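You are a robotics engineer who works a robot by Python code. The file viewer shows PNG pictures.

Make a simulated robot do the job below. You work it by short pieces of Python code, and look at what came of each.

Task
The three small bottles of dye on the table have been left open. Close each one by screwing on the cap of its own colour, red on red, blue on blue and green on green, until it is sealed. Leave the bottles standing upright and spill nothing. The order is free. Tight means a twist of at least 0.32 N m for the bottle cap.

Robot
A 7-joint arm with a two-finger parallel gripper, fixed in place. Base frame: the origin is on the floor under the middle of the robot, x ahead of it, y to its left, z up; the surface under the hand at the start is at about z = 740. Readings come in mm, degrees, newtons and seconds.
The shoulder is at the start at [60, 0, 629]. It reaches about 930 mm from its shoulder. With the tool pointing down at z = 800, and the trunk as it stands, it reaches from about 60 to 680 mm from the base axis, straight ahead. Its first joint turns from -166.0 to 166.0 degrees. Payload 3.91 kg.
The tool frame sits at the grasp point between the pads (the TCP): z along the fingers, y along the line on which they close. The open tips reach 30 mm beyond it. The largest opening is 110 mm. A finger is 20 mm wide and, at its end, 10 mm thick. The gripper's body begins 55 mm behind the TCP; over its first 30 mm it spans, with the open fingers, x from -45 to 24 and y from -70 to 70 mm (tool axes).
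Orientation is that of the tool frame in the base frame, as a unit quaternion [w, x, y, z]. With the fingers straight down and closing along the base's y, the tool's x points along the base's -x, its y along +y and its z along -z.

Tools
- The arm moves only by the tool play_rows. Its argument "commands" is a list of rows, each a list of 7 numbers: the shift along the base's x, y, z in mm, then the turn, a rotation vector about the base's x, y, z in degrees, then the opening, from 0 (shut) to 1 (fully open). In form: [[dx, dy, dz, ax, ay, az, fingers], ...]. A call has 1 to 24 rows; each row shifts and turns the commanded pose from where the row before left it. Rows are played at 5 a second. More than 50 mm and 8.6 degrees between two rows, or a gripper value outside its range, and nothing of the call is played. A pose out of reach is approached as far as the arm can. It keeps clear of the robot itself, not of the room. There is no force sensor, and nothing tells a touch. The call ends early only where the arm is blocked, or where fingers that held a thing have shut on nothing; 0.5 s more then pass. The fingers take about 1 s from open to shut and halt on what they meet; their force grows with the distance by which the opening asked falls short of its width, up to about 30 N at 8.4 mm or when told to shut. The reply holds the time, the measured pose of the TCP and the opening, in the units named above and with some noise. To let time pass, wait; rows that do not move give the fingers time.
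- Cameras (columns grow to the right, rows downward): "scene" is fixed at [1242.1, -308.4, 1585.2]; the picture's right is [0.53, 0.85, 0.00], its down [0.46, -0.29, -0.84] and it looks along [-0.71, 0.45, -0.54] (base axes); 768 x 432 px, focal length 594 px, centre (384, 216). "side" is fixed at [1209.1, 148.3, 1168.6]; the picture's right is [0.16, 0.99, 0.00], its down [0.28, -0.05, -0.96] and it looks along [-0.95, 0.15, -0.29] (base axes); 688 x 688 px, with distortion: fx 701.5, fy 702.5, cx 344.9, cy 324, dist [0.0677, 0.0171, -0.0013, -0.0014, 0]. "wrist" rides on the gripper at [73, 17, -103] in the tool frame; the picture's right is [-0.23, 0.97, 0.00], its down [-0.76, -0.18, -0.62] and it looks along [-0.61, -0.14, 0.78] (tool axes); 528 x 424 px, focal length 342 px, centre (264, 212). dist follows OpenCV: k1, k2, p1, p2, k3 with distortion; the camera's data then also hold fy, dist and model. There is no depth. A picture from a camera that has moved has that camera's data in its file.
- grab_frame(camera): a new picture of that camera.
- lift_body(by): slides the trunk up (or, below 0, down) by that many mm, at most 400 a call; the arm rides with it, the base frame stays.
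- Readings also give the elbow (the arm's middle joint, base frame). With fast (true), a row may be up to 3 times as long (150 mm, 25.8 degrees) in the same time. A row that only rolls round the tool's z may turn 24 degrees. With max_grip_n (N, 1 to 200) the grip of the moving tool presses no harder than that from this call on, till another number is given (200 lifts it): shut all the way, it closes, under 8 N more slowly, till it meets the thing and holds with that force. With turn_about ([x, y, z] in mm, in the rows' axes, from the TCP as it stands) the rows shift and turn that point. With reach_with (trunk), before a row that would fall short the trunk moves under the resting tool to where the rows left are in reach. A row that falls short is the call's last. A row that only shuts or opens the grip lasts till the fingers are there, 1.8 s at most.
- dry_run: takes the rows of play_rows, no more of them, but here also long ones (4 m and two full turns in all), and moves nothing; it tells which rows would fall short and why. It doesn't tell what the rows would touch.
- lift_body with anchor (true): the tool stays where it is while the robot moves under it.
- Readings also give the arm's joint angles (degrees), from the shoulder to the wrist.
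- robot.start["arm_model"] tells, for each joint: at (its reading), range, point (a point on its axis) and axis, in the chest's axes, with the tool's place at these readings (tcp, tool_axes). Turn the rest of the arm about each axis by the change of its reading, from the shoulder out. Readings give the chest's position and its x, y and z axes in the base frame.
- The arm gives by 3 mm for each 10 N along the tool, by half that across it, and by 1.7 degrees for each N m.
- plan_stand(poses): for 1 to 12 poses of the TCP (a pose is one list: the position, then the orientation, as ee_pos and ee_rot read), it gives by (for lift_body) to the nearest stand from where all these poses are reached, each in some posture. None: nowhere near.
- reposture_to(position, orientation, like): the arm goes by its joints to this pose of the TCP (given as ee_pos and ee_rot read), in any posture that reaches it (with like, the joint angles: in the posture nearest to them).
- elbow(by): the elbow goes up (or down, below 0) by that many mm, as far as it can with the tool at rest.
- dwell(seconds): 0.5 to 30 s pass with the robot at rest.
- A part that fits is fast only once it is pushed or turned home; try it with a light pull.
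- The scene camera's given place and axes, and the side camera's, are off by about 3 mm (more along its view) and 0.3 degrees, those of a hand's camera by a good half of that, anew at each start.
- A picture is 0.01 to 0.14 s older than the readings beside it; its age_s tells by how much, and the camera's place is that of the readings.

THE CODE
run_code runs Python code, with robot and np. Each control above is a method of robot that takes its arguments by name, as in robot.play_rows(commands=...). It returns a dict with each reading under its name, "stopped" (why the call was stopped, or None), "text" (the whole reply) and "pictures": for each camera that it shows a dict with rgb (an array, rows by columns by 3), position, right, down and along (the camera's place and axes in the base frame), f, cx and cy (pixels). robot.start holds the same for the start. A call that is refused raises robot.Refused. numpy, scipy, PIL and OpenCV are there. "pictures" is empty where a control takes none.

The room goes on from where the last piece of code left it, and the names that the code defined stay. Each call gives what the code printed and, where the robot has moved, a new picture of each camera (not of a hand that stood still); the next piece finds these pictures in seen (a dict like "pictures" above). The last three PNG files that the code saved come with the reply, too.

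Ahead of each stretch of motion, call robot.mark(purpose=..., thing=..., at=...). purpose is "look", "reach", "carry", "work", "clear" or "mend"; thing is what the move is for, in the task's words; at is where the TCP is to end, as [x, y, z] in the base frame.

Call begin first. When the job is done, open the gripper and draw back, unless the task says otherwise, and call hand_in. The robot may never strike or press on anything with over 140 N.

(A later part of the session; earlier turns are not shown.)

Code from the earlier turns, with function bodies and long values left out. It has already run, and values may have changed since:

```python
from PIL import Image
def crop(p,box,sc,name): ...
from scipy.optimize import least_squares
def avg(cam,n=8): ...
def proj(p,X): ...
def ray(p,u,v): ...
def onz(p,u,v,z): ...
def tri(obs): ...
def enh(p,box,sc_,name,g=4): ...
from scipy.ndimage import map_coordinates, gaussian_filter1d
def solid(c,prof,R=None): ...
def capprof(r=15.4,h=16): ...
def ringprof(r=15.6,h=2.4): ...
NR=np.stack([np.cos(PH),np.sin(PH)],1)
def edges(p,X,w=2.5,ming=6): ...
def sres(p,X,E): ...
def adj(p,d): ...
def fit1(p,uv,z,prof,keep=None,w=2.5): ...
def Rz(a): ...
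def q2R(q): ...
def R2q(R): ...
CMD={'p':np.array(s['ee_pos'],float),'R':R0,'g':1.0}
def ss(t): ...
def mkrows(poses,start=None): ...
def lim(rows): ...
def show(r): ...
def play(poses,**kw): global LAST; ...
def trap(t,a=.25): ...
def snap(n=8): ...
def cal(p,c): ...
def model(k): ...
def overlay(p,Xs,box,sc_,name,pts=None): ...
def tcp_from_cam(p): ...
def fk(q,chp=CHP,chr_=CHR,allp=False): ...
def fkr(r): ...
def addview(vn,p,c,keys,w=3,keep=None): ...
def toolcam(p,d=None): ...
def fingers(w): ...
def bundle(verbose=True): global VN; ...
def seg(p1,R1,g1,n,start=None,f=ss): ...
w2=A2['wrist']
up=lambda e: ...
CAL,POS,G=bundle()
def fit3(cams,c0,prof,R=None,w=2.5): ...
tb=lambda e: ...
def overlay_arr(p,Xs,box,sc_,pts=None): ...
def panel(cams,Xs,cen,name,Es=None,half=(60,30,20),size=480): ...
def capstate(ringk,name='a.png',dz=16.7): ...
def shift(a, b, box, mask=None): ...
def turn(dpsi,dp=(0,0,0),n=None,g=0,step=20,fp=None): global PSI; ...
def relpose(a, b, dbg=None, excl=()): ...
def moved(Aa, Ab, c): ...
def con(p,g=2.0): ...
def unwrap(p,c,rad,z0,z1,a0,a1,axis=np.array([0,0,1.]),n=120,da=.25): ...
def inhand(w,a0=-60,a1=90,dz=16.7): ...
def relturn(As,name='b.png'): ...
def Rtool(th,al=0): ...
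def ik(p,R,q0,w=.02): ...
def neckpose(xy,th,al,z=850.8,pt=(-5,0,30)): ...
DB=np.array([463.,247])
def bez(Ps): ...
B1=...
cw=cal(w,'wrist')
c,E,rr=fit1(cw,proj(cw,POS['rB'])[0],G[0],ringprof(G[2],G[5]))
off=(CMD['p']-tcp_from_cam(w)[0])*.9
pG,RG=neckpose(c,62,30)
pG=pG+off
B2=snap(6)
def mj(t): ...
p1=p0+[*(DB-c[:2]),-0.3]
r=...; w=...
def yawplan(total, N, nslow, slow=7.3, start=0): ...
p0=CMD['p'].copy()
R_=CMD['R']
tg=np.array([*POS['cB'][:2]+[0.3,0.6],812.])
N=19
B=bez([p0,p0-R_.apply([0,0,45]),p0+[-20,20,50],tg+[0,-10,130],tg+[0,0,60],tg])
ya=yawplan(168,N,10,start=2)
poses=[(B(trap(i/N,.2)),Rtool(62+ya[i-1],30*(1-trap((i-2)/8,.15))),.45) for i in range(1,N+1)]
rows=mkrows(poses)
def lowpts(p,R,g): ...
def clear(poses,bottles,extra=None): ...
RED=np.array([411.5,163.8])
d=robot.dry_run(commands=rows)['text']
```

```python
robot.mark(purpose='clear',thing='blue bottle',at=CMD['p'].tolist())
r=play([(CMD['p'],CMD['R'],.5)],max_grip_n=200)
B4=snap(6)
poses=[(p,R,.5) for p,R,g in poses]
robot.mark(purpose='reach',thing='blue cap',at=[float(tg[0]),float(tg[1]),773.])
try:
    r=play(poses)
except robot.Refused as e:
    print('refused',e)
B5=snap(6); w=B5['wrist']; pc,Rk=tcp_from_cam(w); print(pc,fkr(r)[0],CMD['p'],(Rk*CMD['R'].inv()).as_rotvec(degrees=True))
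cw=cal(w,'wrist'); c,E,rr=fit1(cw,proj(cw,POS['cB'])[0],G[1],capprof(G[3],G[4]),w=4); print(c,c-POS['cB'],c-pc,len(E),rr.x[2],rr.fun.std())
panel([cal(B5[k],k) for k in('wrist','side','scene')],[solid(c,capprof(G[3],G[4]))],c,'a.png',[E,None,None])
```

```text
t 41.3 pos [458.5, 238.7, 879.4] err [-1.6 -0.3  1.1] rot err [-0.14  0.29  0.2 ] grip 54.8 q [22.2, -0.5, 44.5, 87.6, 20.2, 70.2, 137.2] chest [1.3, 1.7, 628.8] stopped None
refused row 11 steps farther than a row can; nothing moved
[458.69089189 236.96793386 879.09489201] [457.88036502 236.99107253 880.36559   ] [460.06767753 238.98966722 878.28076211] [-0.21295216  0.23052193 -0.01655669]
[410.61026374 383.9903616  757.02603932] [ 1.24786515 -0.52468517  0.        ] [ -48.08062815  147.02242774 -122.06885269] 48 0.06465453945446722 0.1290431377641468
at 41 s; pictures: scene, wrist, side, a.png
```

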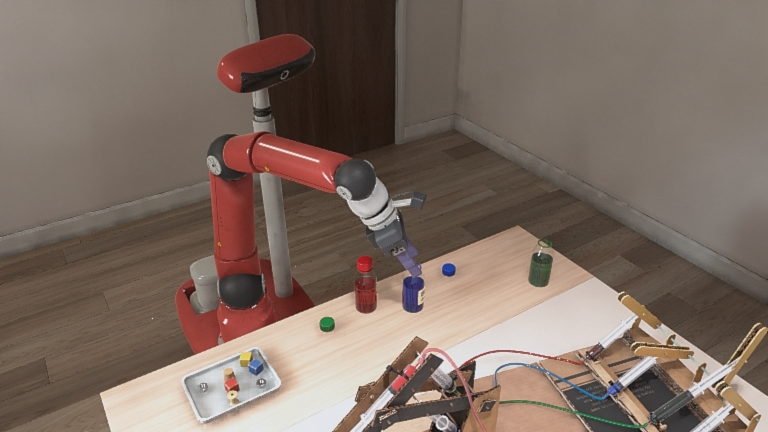

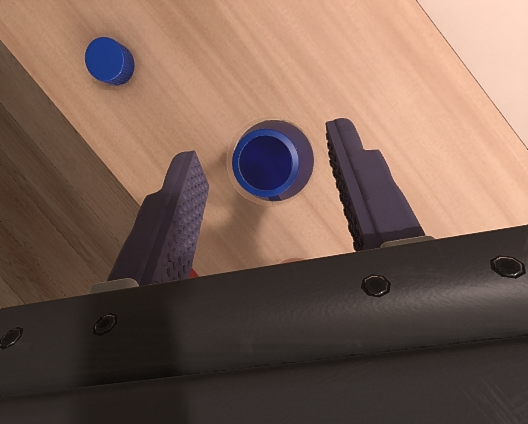

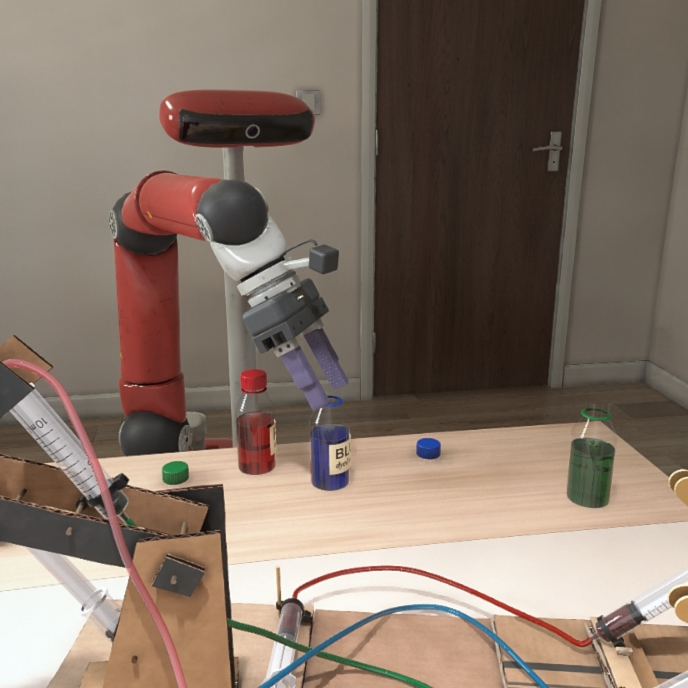

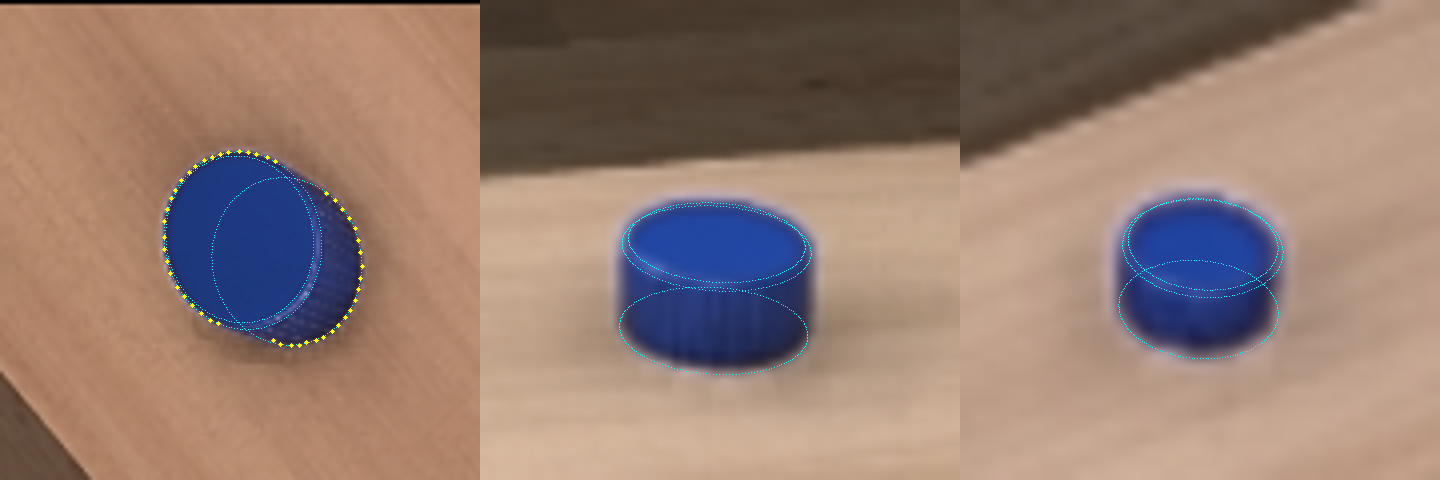

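```python
def rotplan(th0,als,al0,start,thmax,lim_=8.45):
    # yaw as fast as a row allows next to the given tilt steps, scaled to end at thmax
    N=len(als); st=[]; pa=al0
    for i,a in enumerate(als,1):
        env=min(1,max(0,(i-start)/2),(N-i+.5)/1.5); st.append(np.sqrt(max(lim_**2-(a-pa)**2,0))*env); pa=a
    st=np.array(st); k=min(1,abs(thmax-th0)/st.sum())
    return th0+np.sign(thmax-th0)*np.cumsum(st*k)
N=22; als=[30*(1-trap((i-2)/16,.15)) for i in range(1,N+1)]; ths=rotplan(62,als,30,2,230)
poses=[(B(trap(i/N,.15)),Rtool(ths[i-1],als[i-1]),.5) for i in range(1,N+1)]
rows=mkrows(poses); print(lim(rows),ths[-1],clear(poses,[DB+[-.5,2],RED]))
d=robot.dry_run(commands=rows)['text']; print(d)
if d.startswith('every') and min(clear(poses,[DB+[-.5,2],RED]))>=7:
    robot.mark(purpose='reach',thing='blue cap',at=[float(tg[0]),float(tg[1]),773.])
    r=play(poses); TH_=ths[-1]
    B5=snap(6); w=B5['wrist']; pc,Rk=tcp_from_cam(w); print(pc,fkr(r)[0],CMD['p'],(Rk*CMD['R'].inv()).as_rotvec(degrees=True))
    cw=cal(w,'wrist'); c,E,rr=fit1(cw,proj(cw,POS['cB'])[0],G[1],capprof(G[3],G[4]),w=4); print(c,c-POS['cB'],c-pc,len(E),rr.x[2],rr.fun.std())
    panel([cal(B5[k],k) for k in('wrist','side','scene')],[solid(c,capprof(G[3],G[4]))],c,'a.png',[E,None,None])
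    cs,cc=cal(B5['side'],'side'),cal(B5['scene'],'scene')
    rb,Es,rr=fit3([(cs,None),(cc,None)],[462.6,249,G[0]],ringprof(G[2],G[5])); print('blue ring',rb,rr.fun.std())
    q=cal(B4['wrist'],'wrist'); print('by wrist',fit1(q,proj(q,rb)[0],G[0],ringprof(G[2],G[5]),w=5)[0])
```

```text
(np.float64(13.5), np.float64(8.4), 22) 217.41946056296734 [10, 10, 11, 8, 14, 18, 27, 39, 53, 63, 68, 72, 75, 74, 74, 75, 74, 71, 71, 69, 65, 64]
every row is in reach
t 46.1 pos [408.8, 383.9, 811.4] err [-0.9 -1.2 -0.6] rot err [-0.15  0.07  0.14] grip 54.8 q [-10.1, 34.2, 69.4, 65.2, -32.3, 99.7, 32.1] chest [0.4, 2.1, 628.7] stopped None
[408.94765121 384.54646757 813.1422768 ] [407.53953244 382.06803888 814.92141789] [409.66239859 385.11504677 812.        ] [-0.20193128  0.12371694  0.0451117 ]
[409.35955881 385.89172577 757.02603932] [-0.00283978  1.376679    0.        ] [  0.4119076    1.3452582  -56.11623748] 46 0.21351921133838106 0.15480356795314268
blue ring [460.37597991 248.39057667 845.61817169] 0.39982883696046617
by wrist [460.56717845 247.63483365 846.54725409]
at 46 s; pictures: scene, wrist, side, a.png
```

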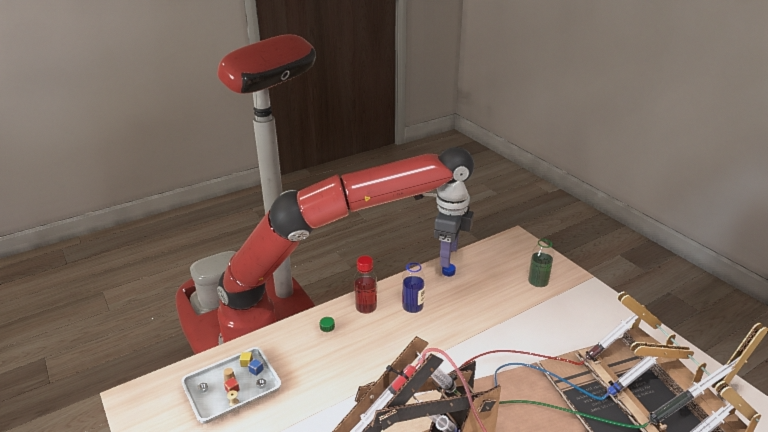

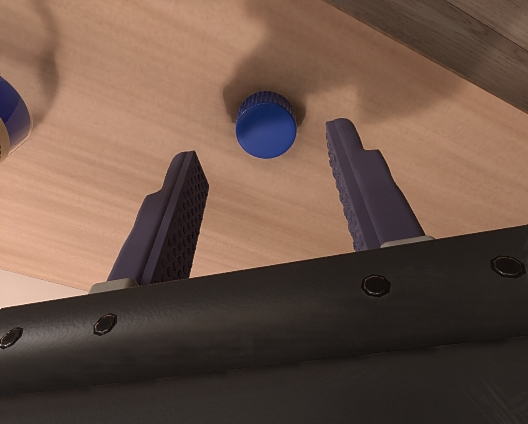

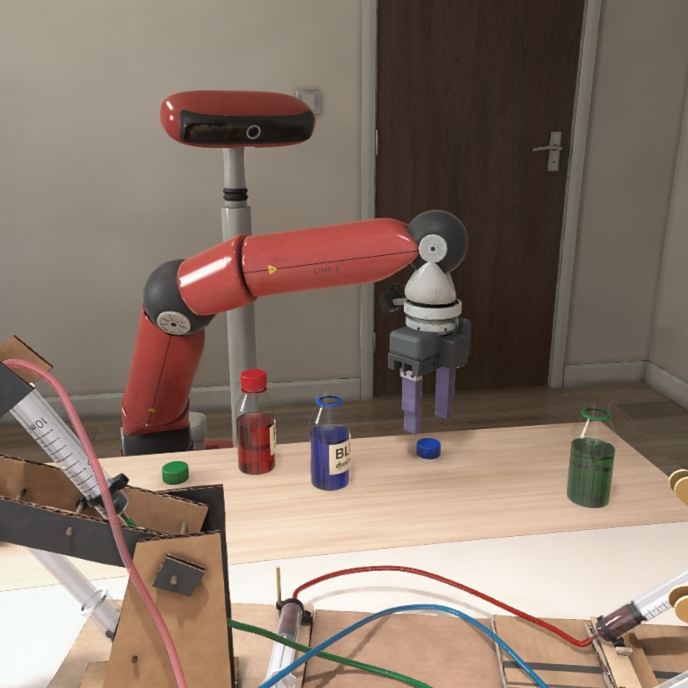

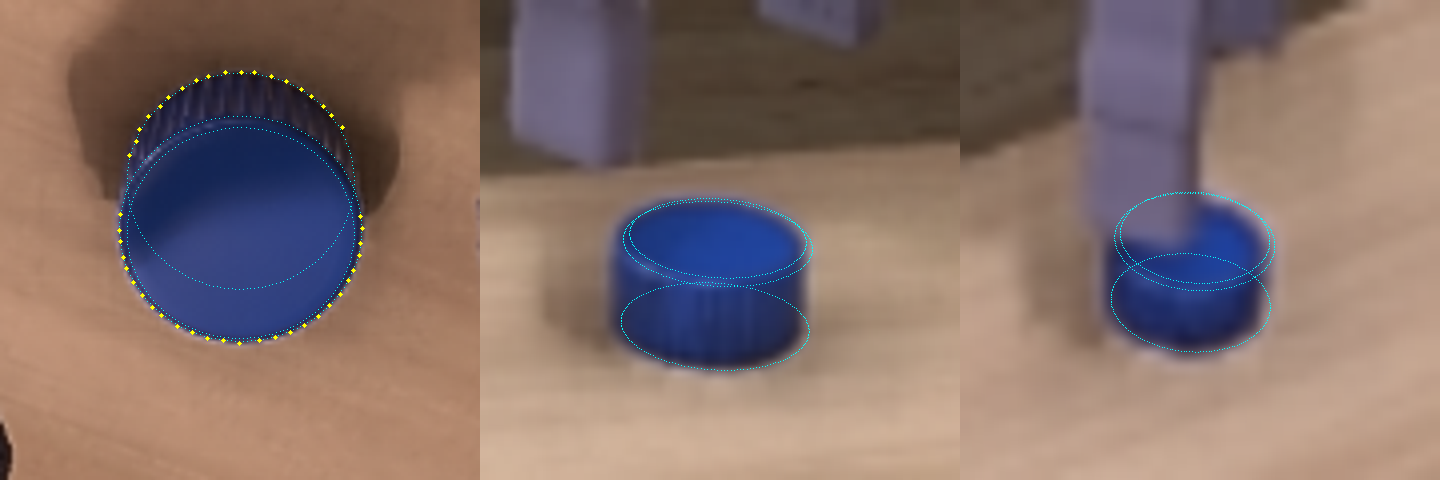

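```python
pg=np.array([*(CMD['p'][:2]+[0.4,1.2]),773.1]); TH_=240.; Rg=Rtool(TH_)
robot.mark(purpose='reach',thing='blue cap',at=pg.tolist())
poses=seg(pg,Rg,0.40,5); poses+=[(pg,Rg,0.40),(pg,Rg,0.0)]
r=play(poses)
B6=snap(6); w=B6['wrist']; pc,Rk=tcp_from_cam(w); print(pc,fkr(r)[0],(Rk*CMD['R'].inv()).as_rotvec(degrees=True))
def capinhand(w,dz=16.7):
    q=toolcam(w); pr=[(G[3]-1,0),(G[3],1),(G[3],G[4])]; tp=np.zeros(2)
    for w_ in(3.5,1.5):
        E=[e for e in edges(q,solid([*tp,dz],pr),w_,ming=3) if abs(NR[e[0]][1])>.45]
        rr=least_squares(lambda x:sres(q,solid([*x,dz],pr),E),tp,loss='cauchy',f_scale=.3); tp=rr.x
    return tp,Image.fromarray(overlay_arr(q,[solid([*tp,dz],pr)],(200,100,330,220),6,[e[2] for e in E]))
tp,im=capinhand(w); print('blue',tp,'red was',capinhand(w2)[0]); im.save('a.png')
crop(B6['side'],(390,400,470,480),9,'b.png')
```

```text
t 48.2 pos [409.1, 384.3, 773.3] err [-1.  -2.   0.2] rot err [ 0.16 -0.04  0.  ] grip 29.3 q [-5.8, 37.1, 74.9, 73.0, -35.9, 94.5, 13.7] chest [0.5, 2.0, 628.9] stopped None
[408.26385122 384.90544777 774.26745609] [406.83237071 383.71236141 775.51557801] [ 0.06199415 -0.01106371 -0.03204912]
blue [0.13518912 0.15303553] red was [-0.42808128  0.21994151]
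at 48 s; pictures: scene, wrist, side, a.png, b.png
```

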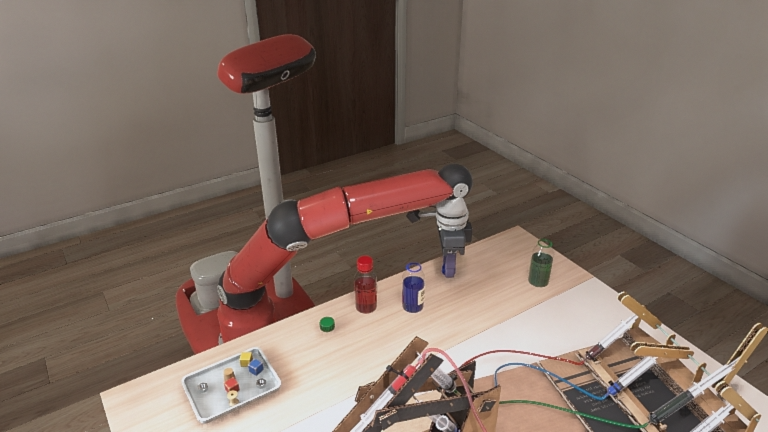

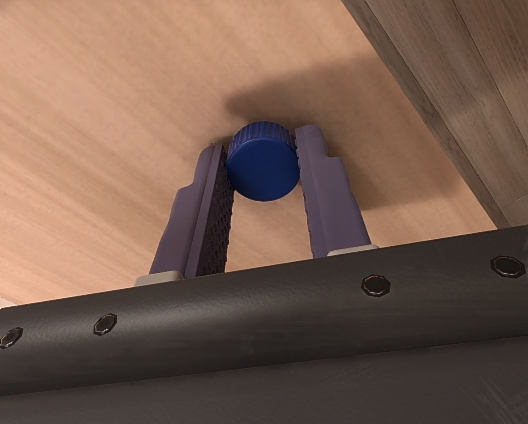

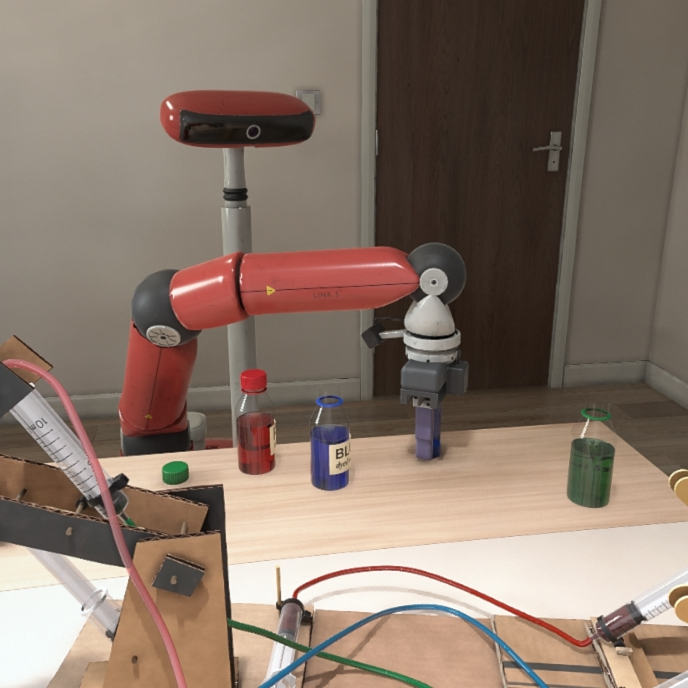

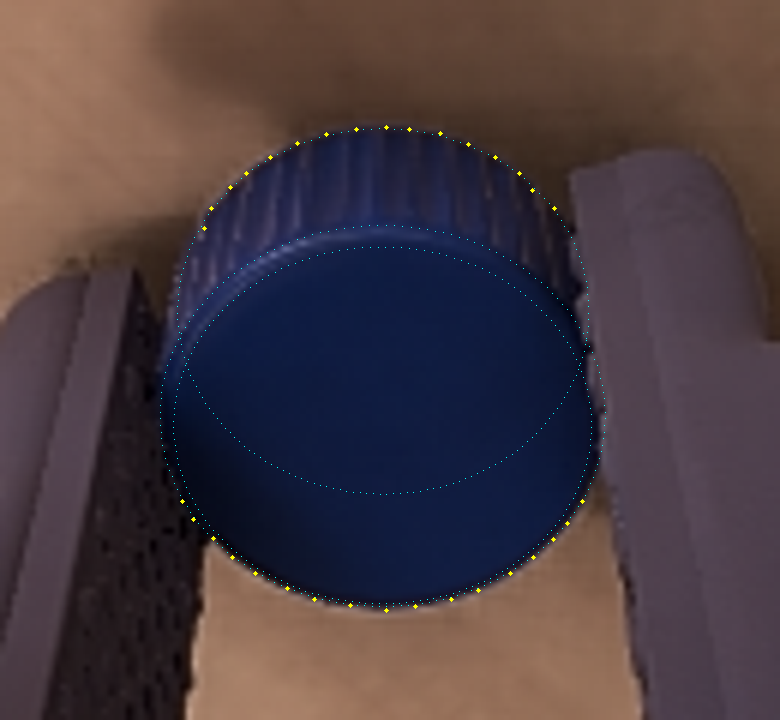

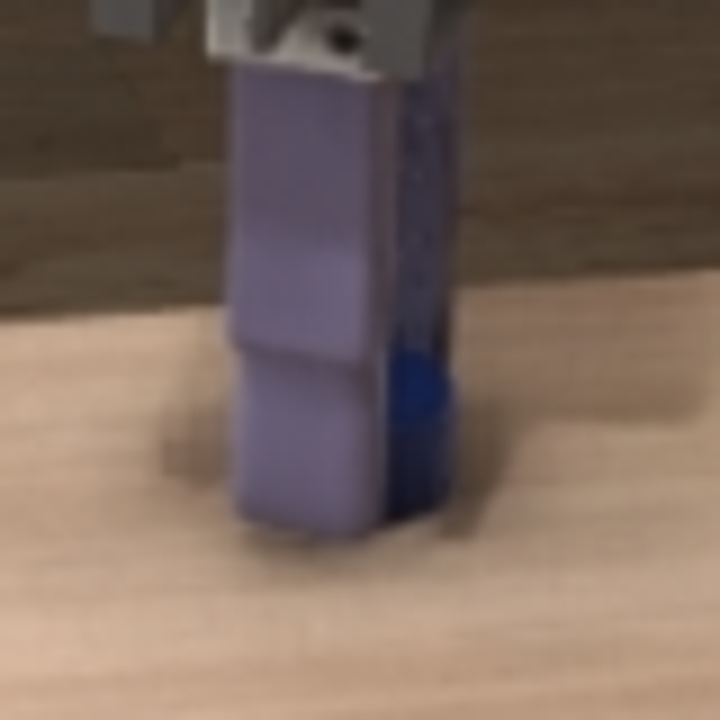

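```python
POS['rB']=np.array([461.,248.2,G[0]])
p0=CMD['p'].copy(); tg=np.array([*(POS['rB'][:2]+[1.3,.8]),905.]); N=19
B=bez([p0,p0+[0,0,70],p0+[12,-40,150],tg+[-8,22,22],tg]); ths=rotplan(TH_,[0]*N,0,.5,386)
poses=[(B(trap(i/N,.2)),Rtool(ths[i-1]),0) for i in range(1,N+1)]
CAPPTS=solid([0,0,32.5],[(15.2,0)])[::10]
rows=mkrows(poses); cl=clear(poses,[POS['rB'][:2],RED],CAPPTS); print(lim(rows),ths[-1],cl,np.array([p for p,_,_ in poses]).round(0).tolist())
d=robot.dry_run(commands=rows)['text']; print(d)
def hover(A,ringk,tp):
    cw,cs,cc=[cal(A[k],k) for k in('wrist','side','scene')]; pc,Rk=tcp_from_cam(A['wrist'])
    print('tcp',pc.round(2),'cmd',CMD['p'].round(2),'rot err',(Rk*CMD['R'].inv()).as_rotvec(degrees=True).round(2))
    rg,E,rr=fit1(cw,proj(cw,POS[ringk])[0],G[0],ringprof(G[2],G[5]),keep=up,w=4)
    c=pc+Rk.apply([*tp,16.7]); print('wrist: ring',rg.round(2),'cap',c.round(2),'ring-cap',(rg-c).round(2),rr.x[2].round(2),rr.fun.std().round(2))
    r2,E2,rr=fit3([(cs,None),(cc,lambda e:NR[e[0]][1]>0)],POS[ringk],ringprof(G[2],G[5]),w=2)
    c2,E3,rr=fit3([(cw,tb),(cs,lambda e:abs(NR[e[0]][1])>.5)],c,capprof(G[3],G[4]),w=2)
    print('fixed cams: ring',r2.round(2),'cap',c2.round(2),'side px cap-ring',(proj(cs,[*c2[:2],r2[2]])-proj(cs,r2)).round(2))
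    panel([cw,cs,cc],[solid(c,capprof(G[3],G[4])),solid(rg,ringprof(G[2],G[5]))],c-[0,0,22],'a.png',[E,E2[0]+E3[1],E2[1]])
    return rg-c
if d.startswith('every') and min(cl)>=5:
    robot.mark(purpose='carry',thing='blue cap',at=[float(tg[0]),float(tg[1]),887.])
    r=play(poses); TH_=ths[-1]; print(r['text'])
    B7=snap(8); dd=hover(B7,'rB',capinhand(B7['wrist'])[0])
```

```text
(np.float64(15.5), np.float64(8.4), 19) 386.0 [64, 69, 77, 72, 71, 75, 83, 82, 72, 62, 52, 37, 24, 17, 16, 14, 10, 7, 6] [[410.0, 386.0, 775.0], [410.0, 386.0, 781.0], [410.0, 385.0, 791.0], [411.0, 383.0, 805.0], [412.0, 380.0, 820.0], [414.0, 375.0, 835.0], [416.0, 369.0, 849.0], [419.0, 361.0, 862.0], [422.0, 352.0, 875.0], [426.0, 342.0, 886.0], [430.0, 331.0, 896.0], [435.0, 319.0, 904.0], [440.0, 305.0, 910.0], [445.0, 292.0, 914.0], [451.0, 277.0, 915.0], [456.0, 264.0, 913.0], [460.0, 255.0, 910.0], [462.0, 250.0, 906.0], [462.0, 249.0, 905.0]]
every row is in reach
t 52.4 pos [462.7, 249.2, 904.9] err [ 0.4  0.2 -0.1] rot err [-0.05  0.22  0.13] grip 29.3 q [6.9, 30.9, 77.1, 55.2, -32.9, 113.3, -152.3] chest [0.7, 1.6, 628.7] stopped None
time_s: 52.4
ee_pos: [462.7, 249.2, 904.9]
ee_rot: [0.0, 0.974, 0.226, -0.002]
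grip_width: 29.3
joint angles: [6.9, 30.9, 77.1, 55.2, -32.9, 113.3, -152.3]
elbow: [264.3, 13.0, 944.2]
joints allow a turn about the tool's z of: [340.0, -20.0]
trunk travel left (down, up): [-184.0, 6.0]
chest position: [0.7, 1.6, 628.7]
chest axes: [[1.0, 0.0, -0.0022], [0.0, 1.0, -0.0021], [0.0022, 0.0021, 1.0]]
tcp [460.83 248.56 905.86] cmd [462.3 249.  905. ] rot err [-0.04  0.19  0.12]
wrist: ring [459.43 247.82 846.55] cap [461.06 248.45 889.16] ring-cap [ -1.62  -0.63 -42.61] 0.22 0.76
fixed cams: ring [462.47 248.07 846.43] cap [461.08 248.36 889.09] side px cap-ring [[ 0.08 -0.49]]
at 52 s; pictures: scene, wrist, side, a.png
```

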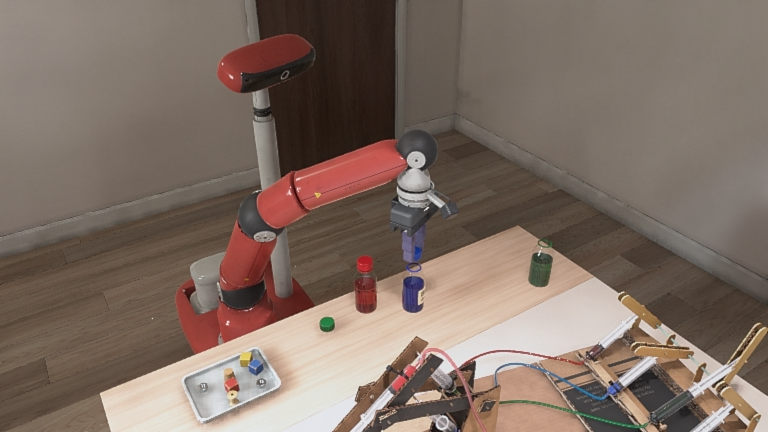

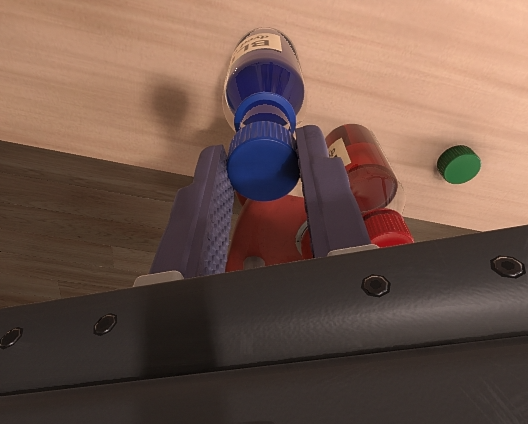

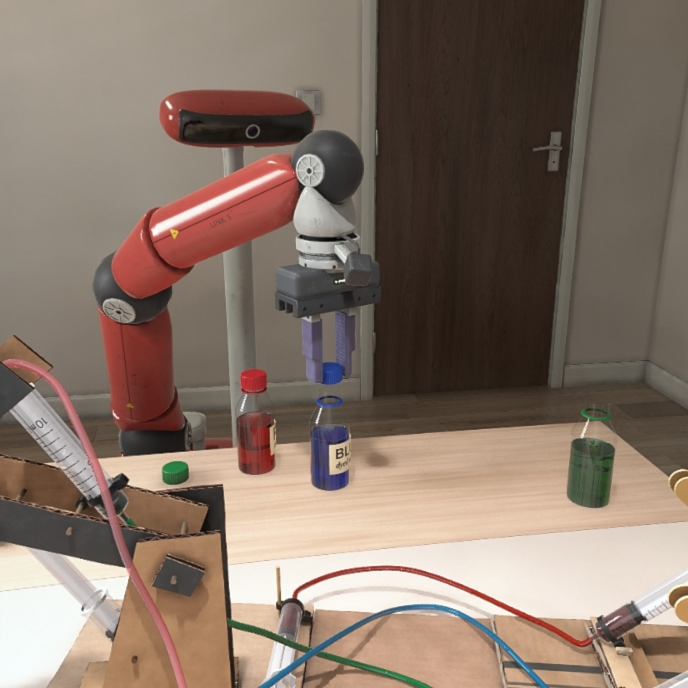

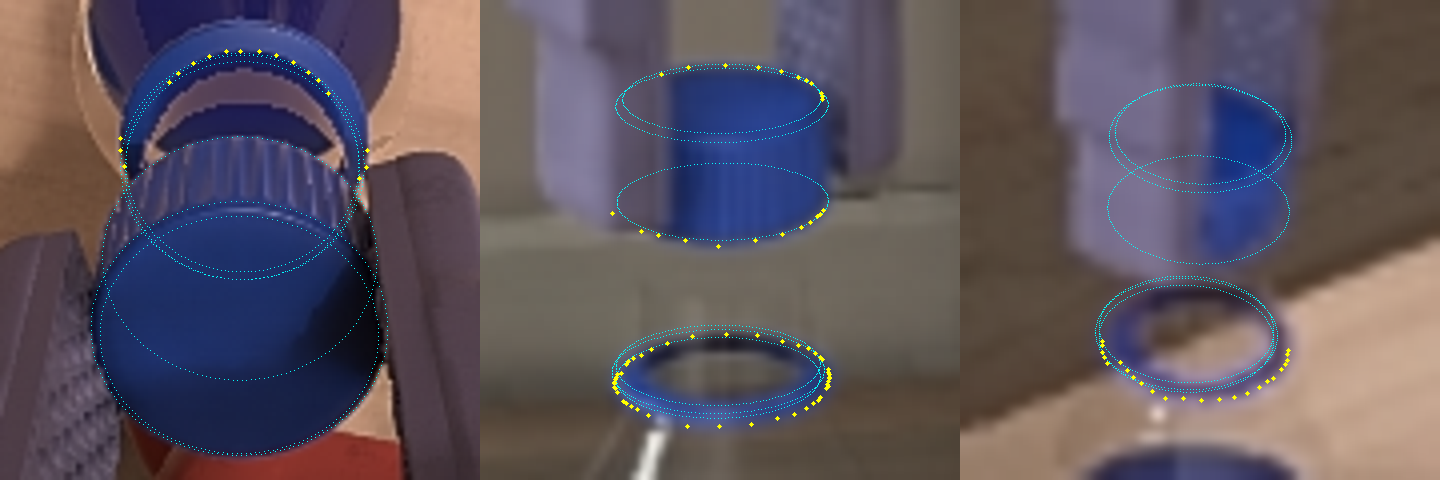

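```python
POS['rB']=np.array([463.3,249.5,G[0]])
dd=hover(B7,'rB',capinhand(B7['wrist'])[0])
q=cal(B4['wrist'],'wrist'); c,E,rr=fit1(q,proj(q,[462.8,248,G[0]])[0],G[0],ringprof(G[2],G[5]),w=2.5); print('from above earlier',c,rr.x[2],rr.fun.std())
cw=cal(B7['wrist'],'wrist'); print('green cap check',fit1(cw,proj(cw,POS['cG'])[0],G[1],capprof(G[3],G[4]),w=3)[0]-POS['cG'])
overlay(q,[solid(c,ringprof(G[2],G[5]))],(215,110,325,215),6,'b.png',[e[2] for e in E])
```

```text
tcp [460.83 248.56 905.86] cmd [462.3 249.  905. ] rot err [-0.04  0.19  0.12]
wrist: ring [463.48 248.5  846.55] cap [461.06 248.45 889.16] ring-cap [  2.42   0.04 -42.61] 0.17 0.34
fixed cams: ring [462.49 248.06 846.46] cap [461.08 248.36 889.09] side px cap-ring [[ 0.08 -0.49]]
from above earlier [463.52063484 247.67348223 846.54725409] -0.026151055611599472 0.32842791285652617
green cap check [ 0.12310246 -0.73180648  0.        ]
at 52 s; pictures: a.png, b.png
```

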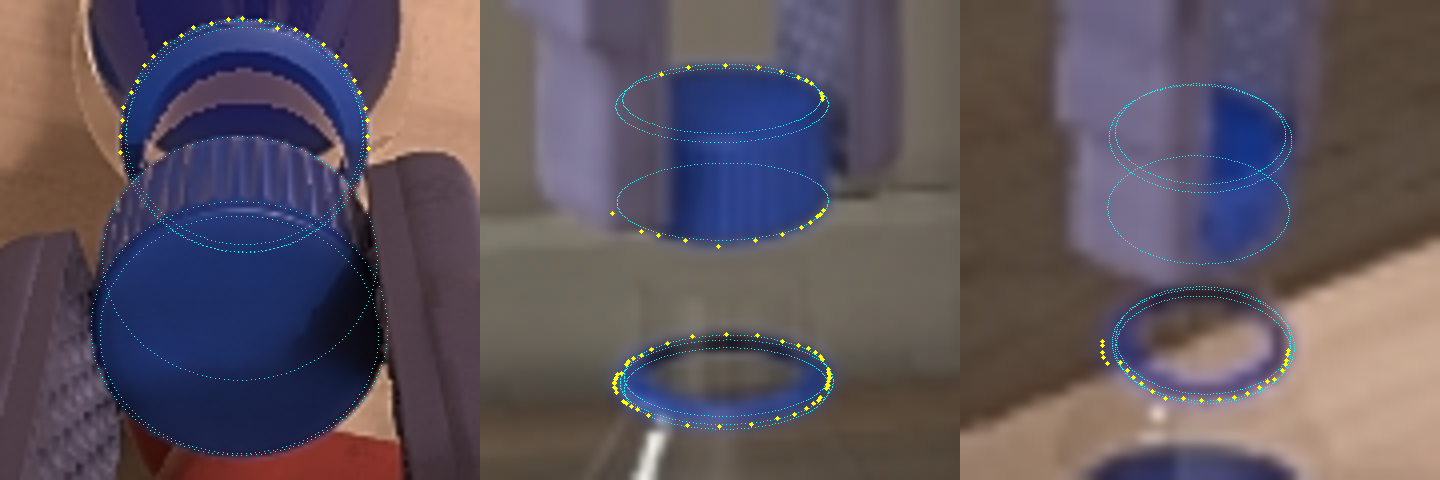

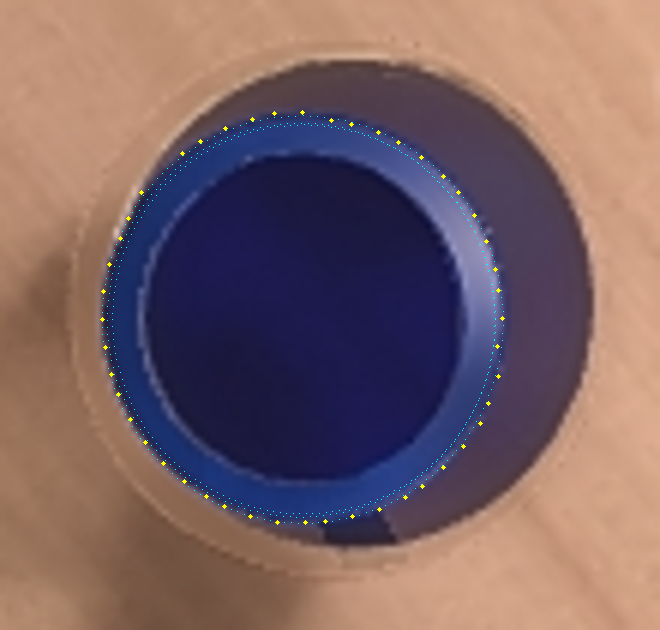

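```python
POS['rB']=np.array([463.0,248.1,G[0]])
xyB=CMD['p'][:2]+[2.0,-0.2]; TH_=392.
poses=seg([*xyB,899],Rtool(TH_),0,2,f=lambda t:t)
poses+=seg([*xyB,883.5],Rtool(TH_),0,5,start=poses[-1],f=lambda t:np.sin(t*np.pi/2))
for i in(-2,-1): poses[i]=(poses[i][0]+[.6,.2,0],)+poses[i][1:]
robot.mark(purpose='carry',thing='blue cap',at=[*map(float,xyB),887.])
r=play(poses)
B8=capstate('rB'); moved(B7,B8,POS['rB'])
a=np.hstack([overlay_arr(A['side'],[],(295,355,365,500),6) for A in(B7,B8)]); Image.fromarray(a).save('b.png')
```

```text
t 53.9 pos [462.8, 246.9, 887.6] err [-2.1 -2.1  4.1] rot err [ 0.28 -0.16  0.05] grip 29.3 q [10.7, 31.0, 79.4, 60.6, -32.5, 109.3, -157.2] chest [0.2, 1.4, 628.9] stopped None
cam tcp [460.93 247.15 887.74] fk [460.85 246.53 888.38] cmd [464.9 249.  883.5] rot err cam [ 0.29 -0.02  0.01] fk [ 0.41 -0.21  0.03]
cap top by tcp [460.94 247.23 871.04]
foot [-1.58 -0.7 ] side only [-1.67 -0.72] [-0.79 -0.65 -0.63 -0.3 ]
ring [-1.07 -0.95] side only [-0.46 -1.  ] [-0.91 -0.1  -0.78 -0.3 ]
at 54 s; pictures: scene, wrist, side, a.png, b.png
```

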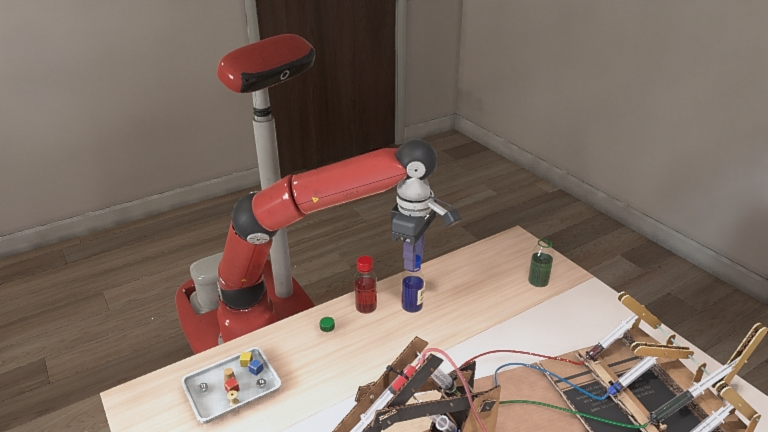

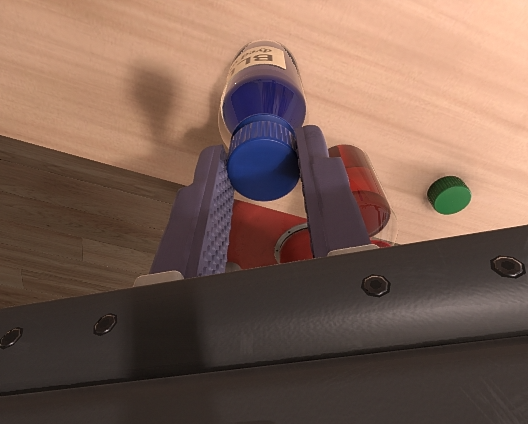

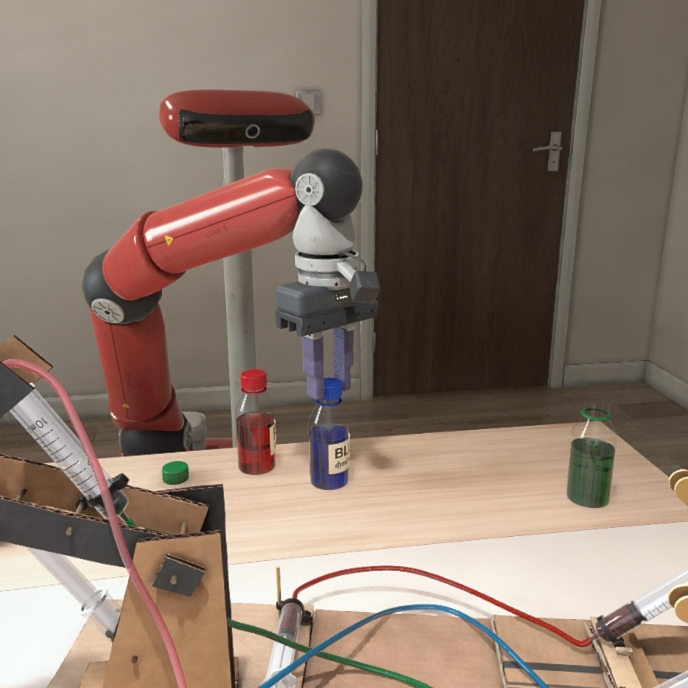

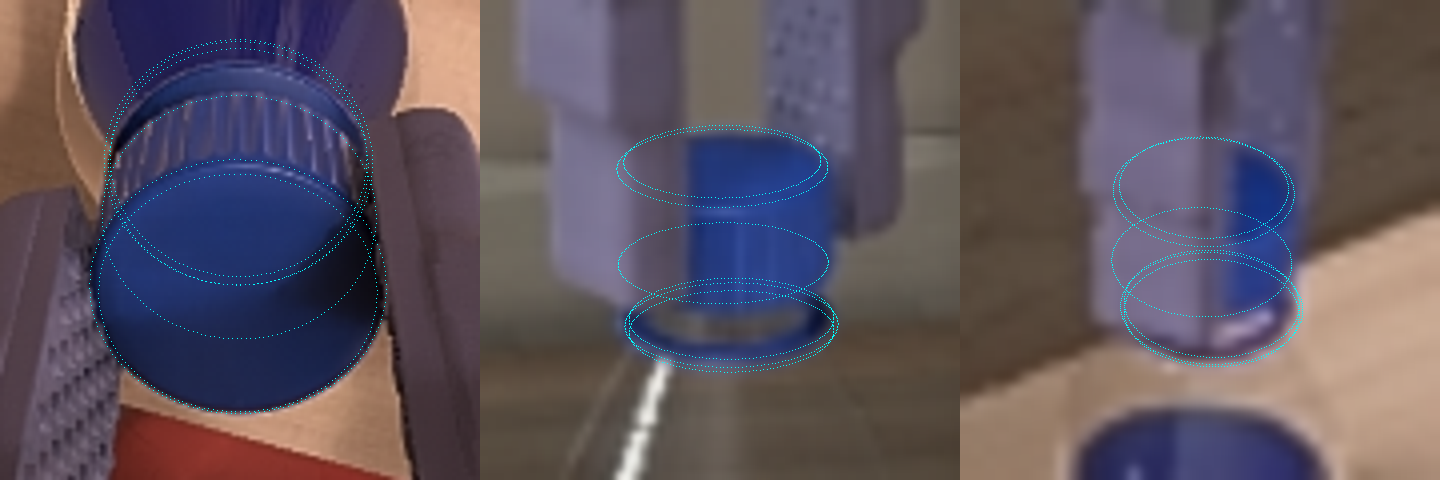

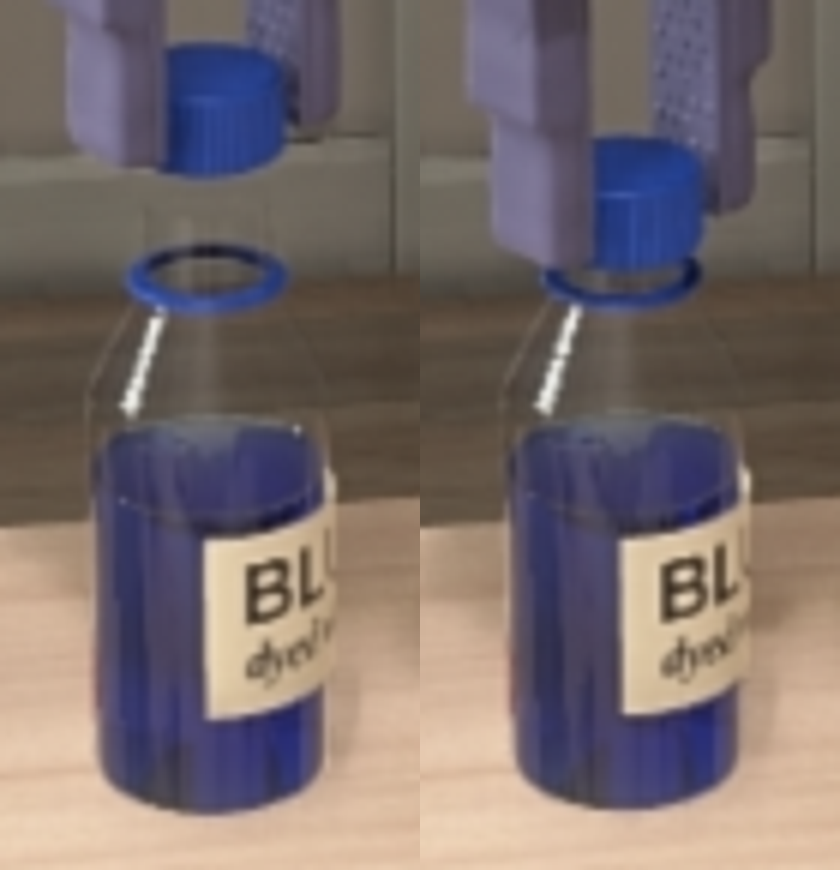

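```python
poses=turn(-225,(0.2,0.1,-2),step=19); print(lim(mkrows(poses)))
robot.mark(purpose='work',thing='blue cap',at=[*map(float,xyB),884.5])
r=play(poses); TH_-=225
B9=capstate('rB'); moved(B8,B9,[461.5,247.3])
def labelaz(A,xy,cam='side',z=(770,800)):
    p=cal(A[cam],cam); a0=np.degrees(np.arctan2(*(p['position'][:2]-xy)[::-1]))
    return unwrap(p,[*xy,0],23.9,815,755,a0-80,a0+80,n=100)
a=np.hstack([overlay_arr(A['side'],[],(295,355,365,500),6) for A in(B8,B9)]); Image.fromarray(a).save('b.png')
print(inhand(B9['wrist'])[:2])
```

```text
(np.float64(0.2), np.float64(18.8), 13)
t 57.0 pos [462.2, 247.1, 884.8] err [-2.9 -2.   3.3] rot err [0.   0.   0.14] grip 29.3 q [-9.6, 18.4, 33.2, 60.8, -10.2, 103.2, 51.8] chest [-0.3, 1.2, 628.8] stopped None
cam tcp [464.46 248.31 884.36] fk [461.08 247.   885.91] cmd [465.1 249.1 881.5] rot err cam [0.18 0.02 0.15] fk [ 0.16 -0.15  0.25]
cap top by tcp [464.45 248.37 867.66]
foot [2.57 0.49] side only [2.67 0.54] [0.75 1.08 0.77 0.62]
ring [1.66 0.89] side only [1.53 0.82] [0.88 0.47 0.95 0.23]
(array([-0.05392684, -0.46157154]), array([0.00890663, 0.1104666 ]))
at 57 s; pictures: scene, wrist, side, a.png, b.png
```

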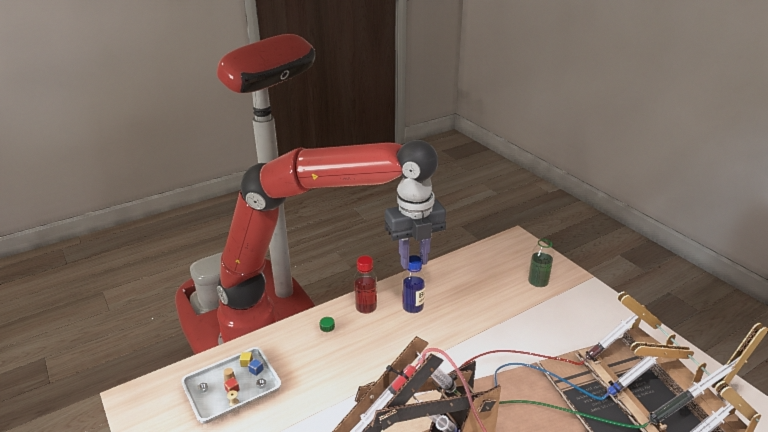

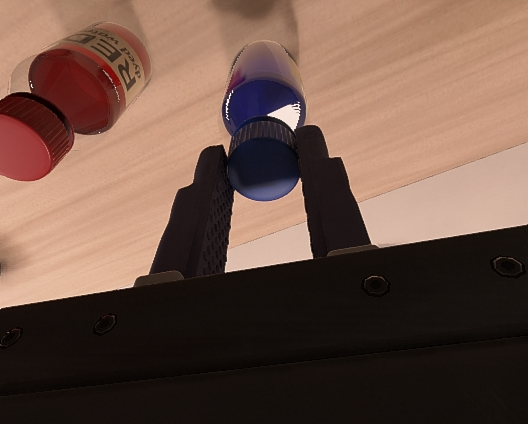

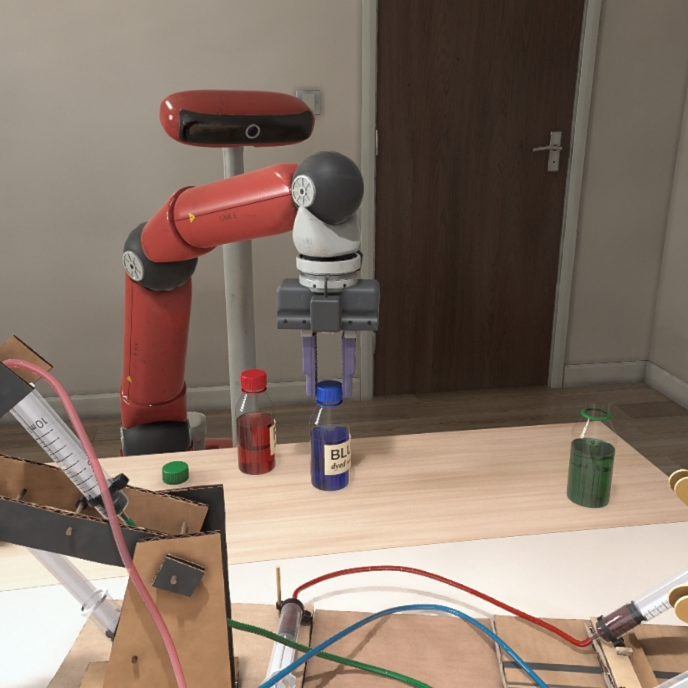

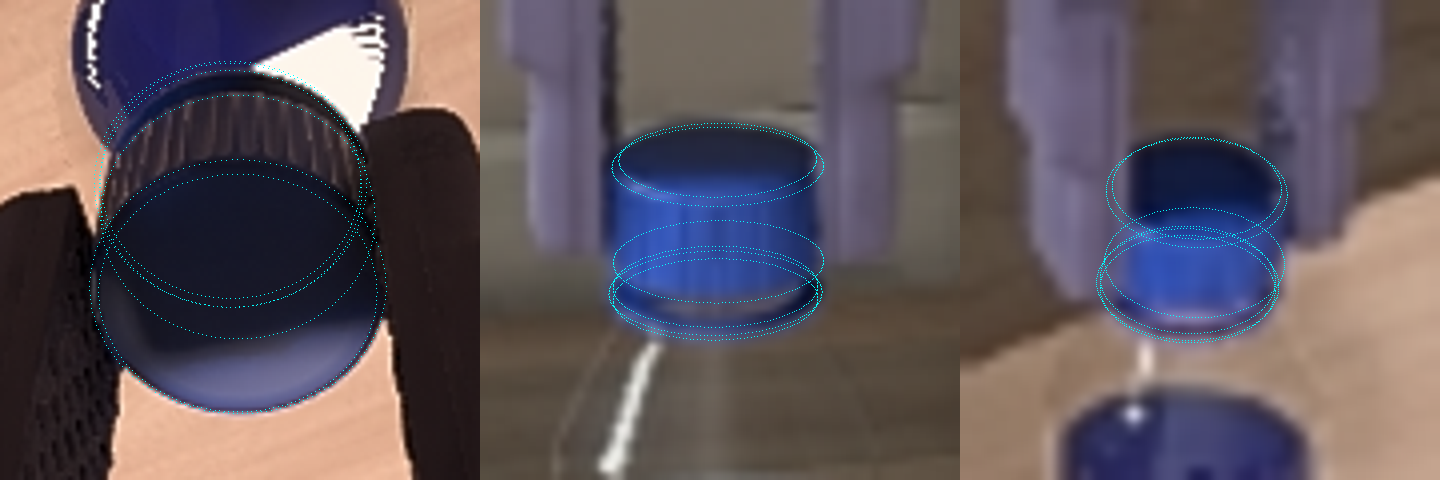

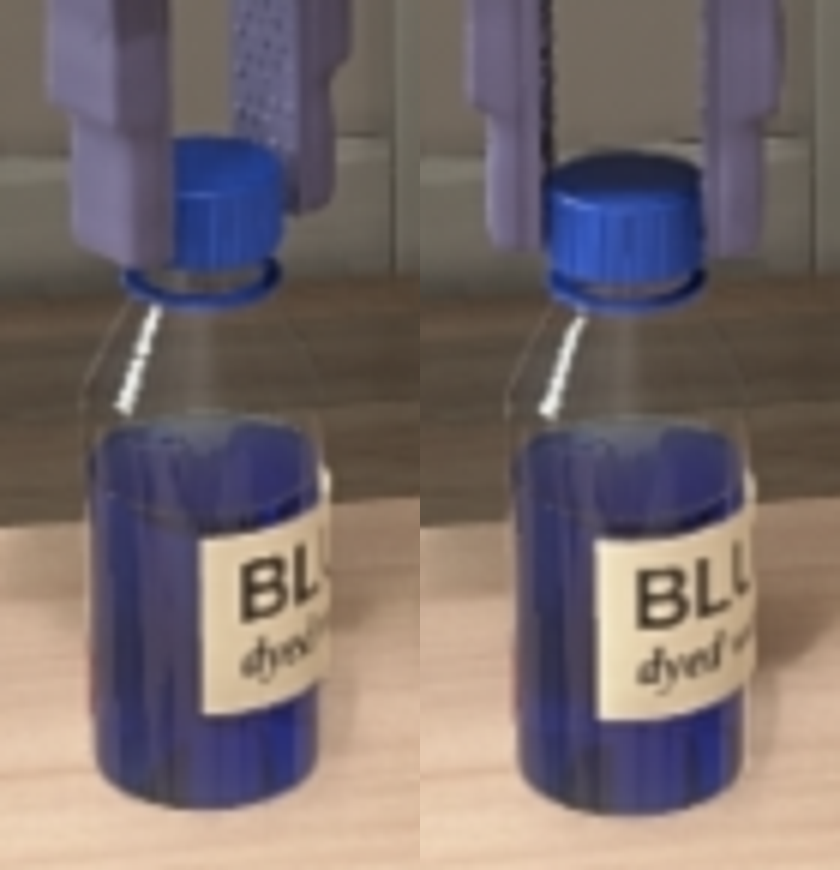

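```python
robot.mark(purpose='work',thing='blue cap',at=[463.5,248.2,883.5])
p2=CMD['p']+[3.4,0.9,-13.0]; R1=CMD['R']
poses=seg(p2,R1,0,3)
poses+=[(p2,R1*Rz(a),0) for a in(6,17,28,38,47,55,62,67,68,68)]
r=play(poses); TH_-=68; print(r['chest axes'])
B10=capstate('rB'); moved(B9,B10,[463.5,248.2])
def labeledge(A,xy,cam='side'):
    p=cal(A[cam],cam); a0=np.degrees(np.arctan2(*(p['position'][:2]-xy)[::-1]))
    u=unwrap(p,[*xy,0],23.9,800,772,a0-80,a0+80,n=40); g=np.percentile(u[...,1],80,axis=0); dg=gaussian_filter1d(g,4,order=1)
    return round(a0-80+np.argmax(dg)*.25,1),dg.max().round(1),round(a0-80+np.argmin(dg)*.25,1),dg.min().round(1)
for A,xy in((B7,[463,248.1]),(B8,[461.6,247.3]),(B9,[463.8,248]),(B10,[464,248.3])): print(labeledge(A,np.array(xy)),labeledge(A,np.array(xy),'scene'))
a=np.hstack([overlay_arr(A['side'],[],(295,355,365,500),6) for A in(B9,B10)]); Image.fromarray(a).save('b.png')
print(inhand(B10['wrist'])[:2])
```

```text
t 59.7 pos [463.9, 247.6, 883.4] err [-4.6 -2.4 14.9] rot err [ 0.04 -0.48  0.41] grip 29.3 q [-17.0, 17.4, 21.3, 61.0, -6.6, 102.2, 116.6] chest [-0.1, 0.8, 629.1] stopped None
[[1.0, -0.0001, 0.0011], [0.0001, 1.0, -0.0006], [-0.0011, 0.0006, 1.0]]
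cam tcp [465.22 247.08 883.3 ] fk [464.49 245.4  884.89] cmd [468.5 250.  868.5] rot err cam [ 0.2  -0.52  0.43] fk [ 0.16 -0.6   0.36]
cap top by tcp [465.37 247.14 866.6 ]
foot [ 1.01 -1.54] side only [ 1.05 -1.55] [-1.16  0.55 -0.34  0.51]
ring [ 1.8 -1.7] side only [ 1.82 -1.83] [-1.35  0.72 -0.02  0.58]
(np.float64(-10.0), np.float64(8.8), np.float64(-74.2), np.float64(-1.8)) (np.float64(-11.0), np.float64(5.6), np.float64(2.7), np.float64(-1.4))
(np.float64(-8.9), np.float64(6.7), np.float64(-74.4), np.float64(-1.7)) (np.float64(-8.9), np.float64(4.4), np.float64(7.8), np.float64(-1.4))
(np.float64(-23.0), np.float64(7.8), np.float64(-73.7), np.float64(-1.9)) (np.float64(-23.0), np.float64(6.9), np.float64(3.5), np.float64(-1.1))
(np.float64(-47.7), np.float64(8.0), np.float64(39.3), np.float64(-0.9)) (np.float64(-46.8), np.float64(5.8), np.float64(-20.1), np.float64(-1.4))
(array([-0.10961974, -1.44139496]), array([-0.10114503,  0.15299534]))
at 60 s; pictures: scene, wrist, side, a.png, b.png
```

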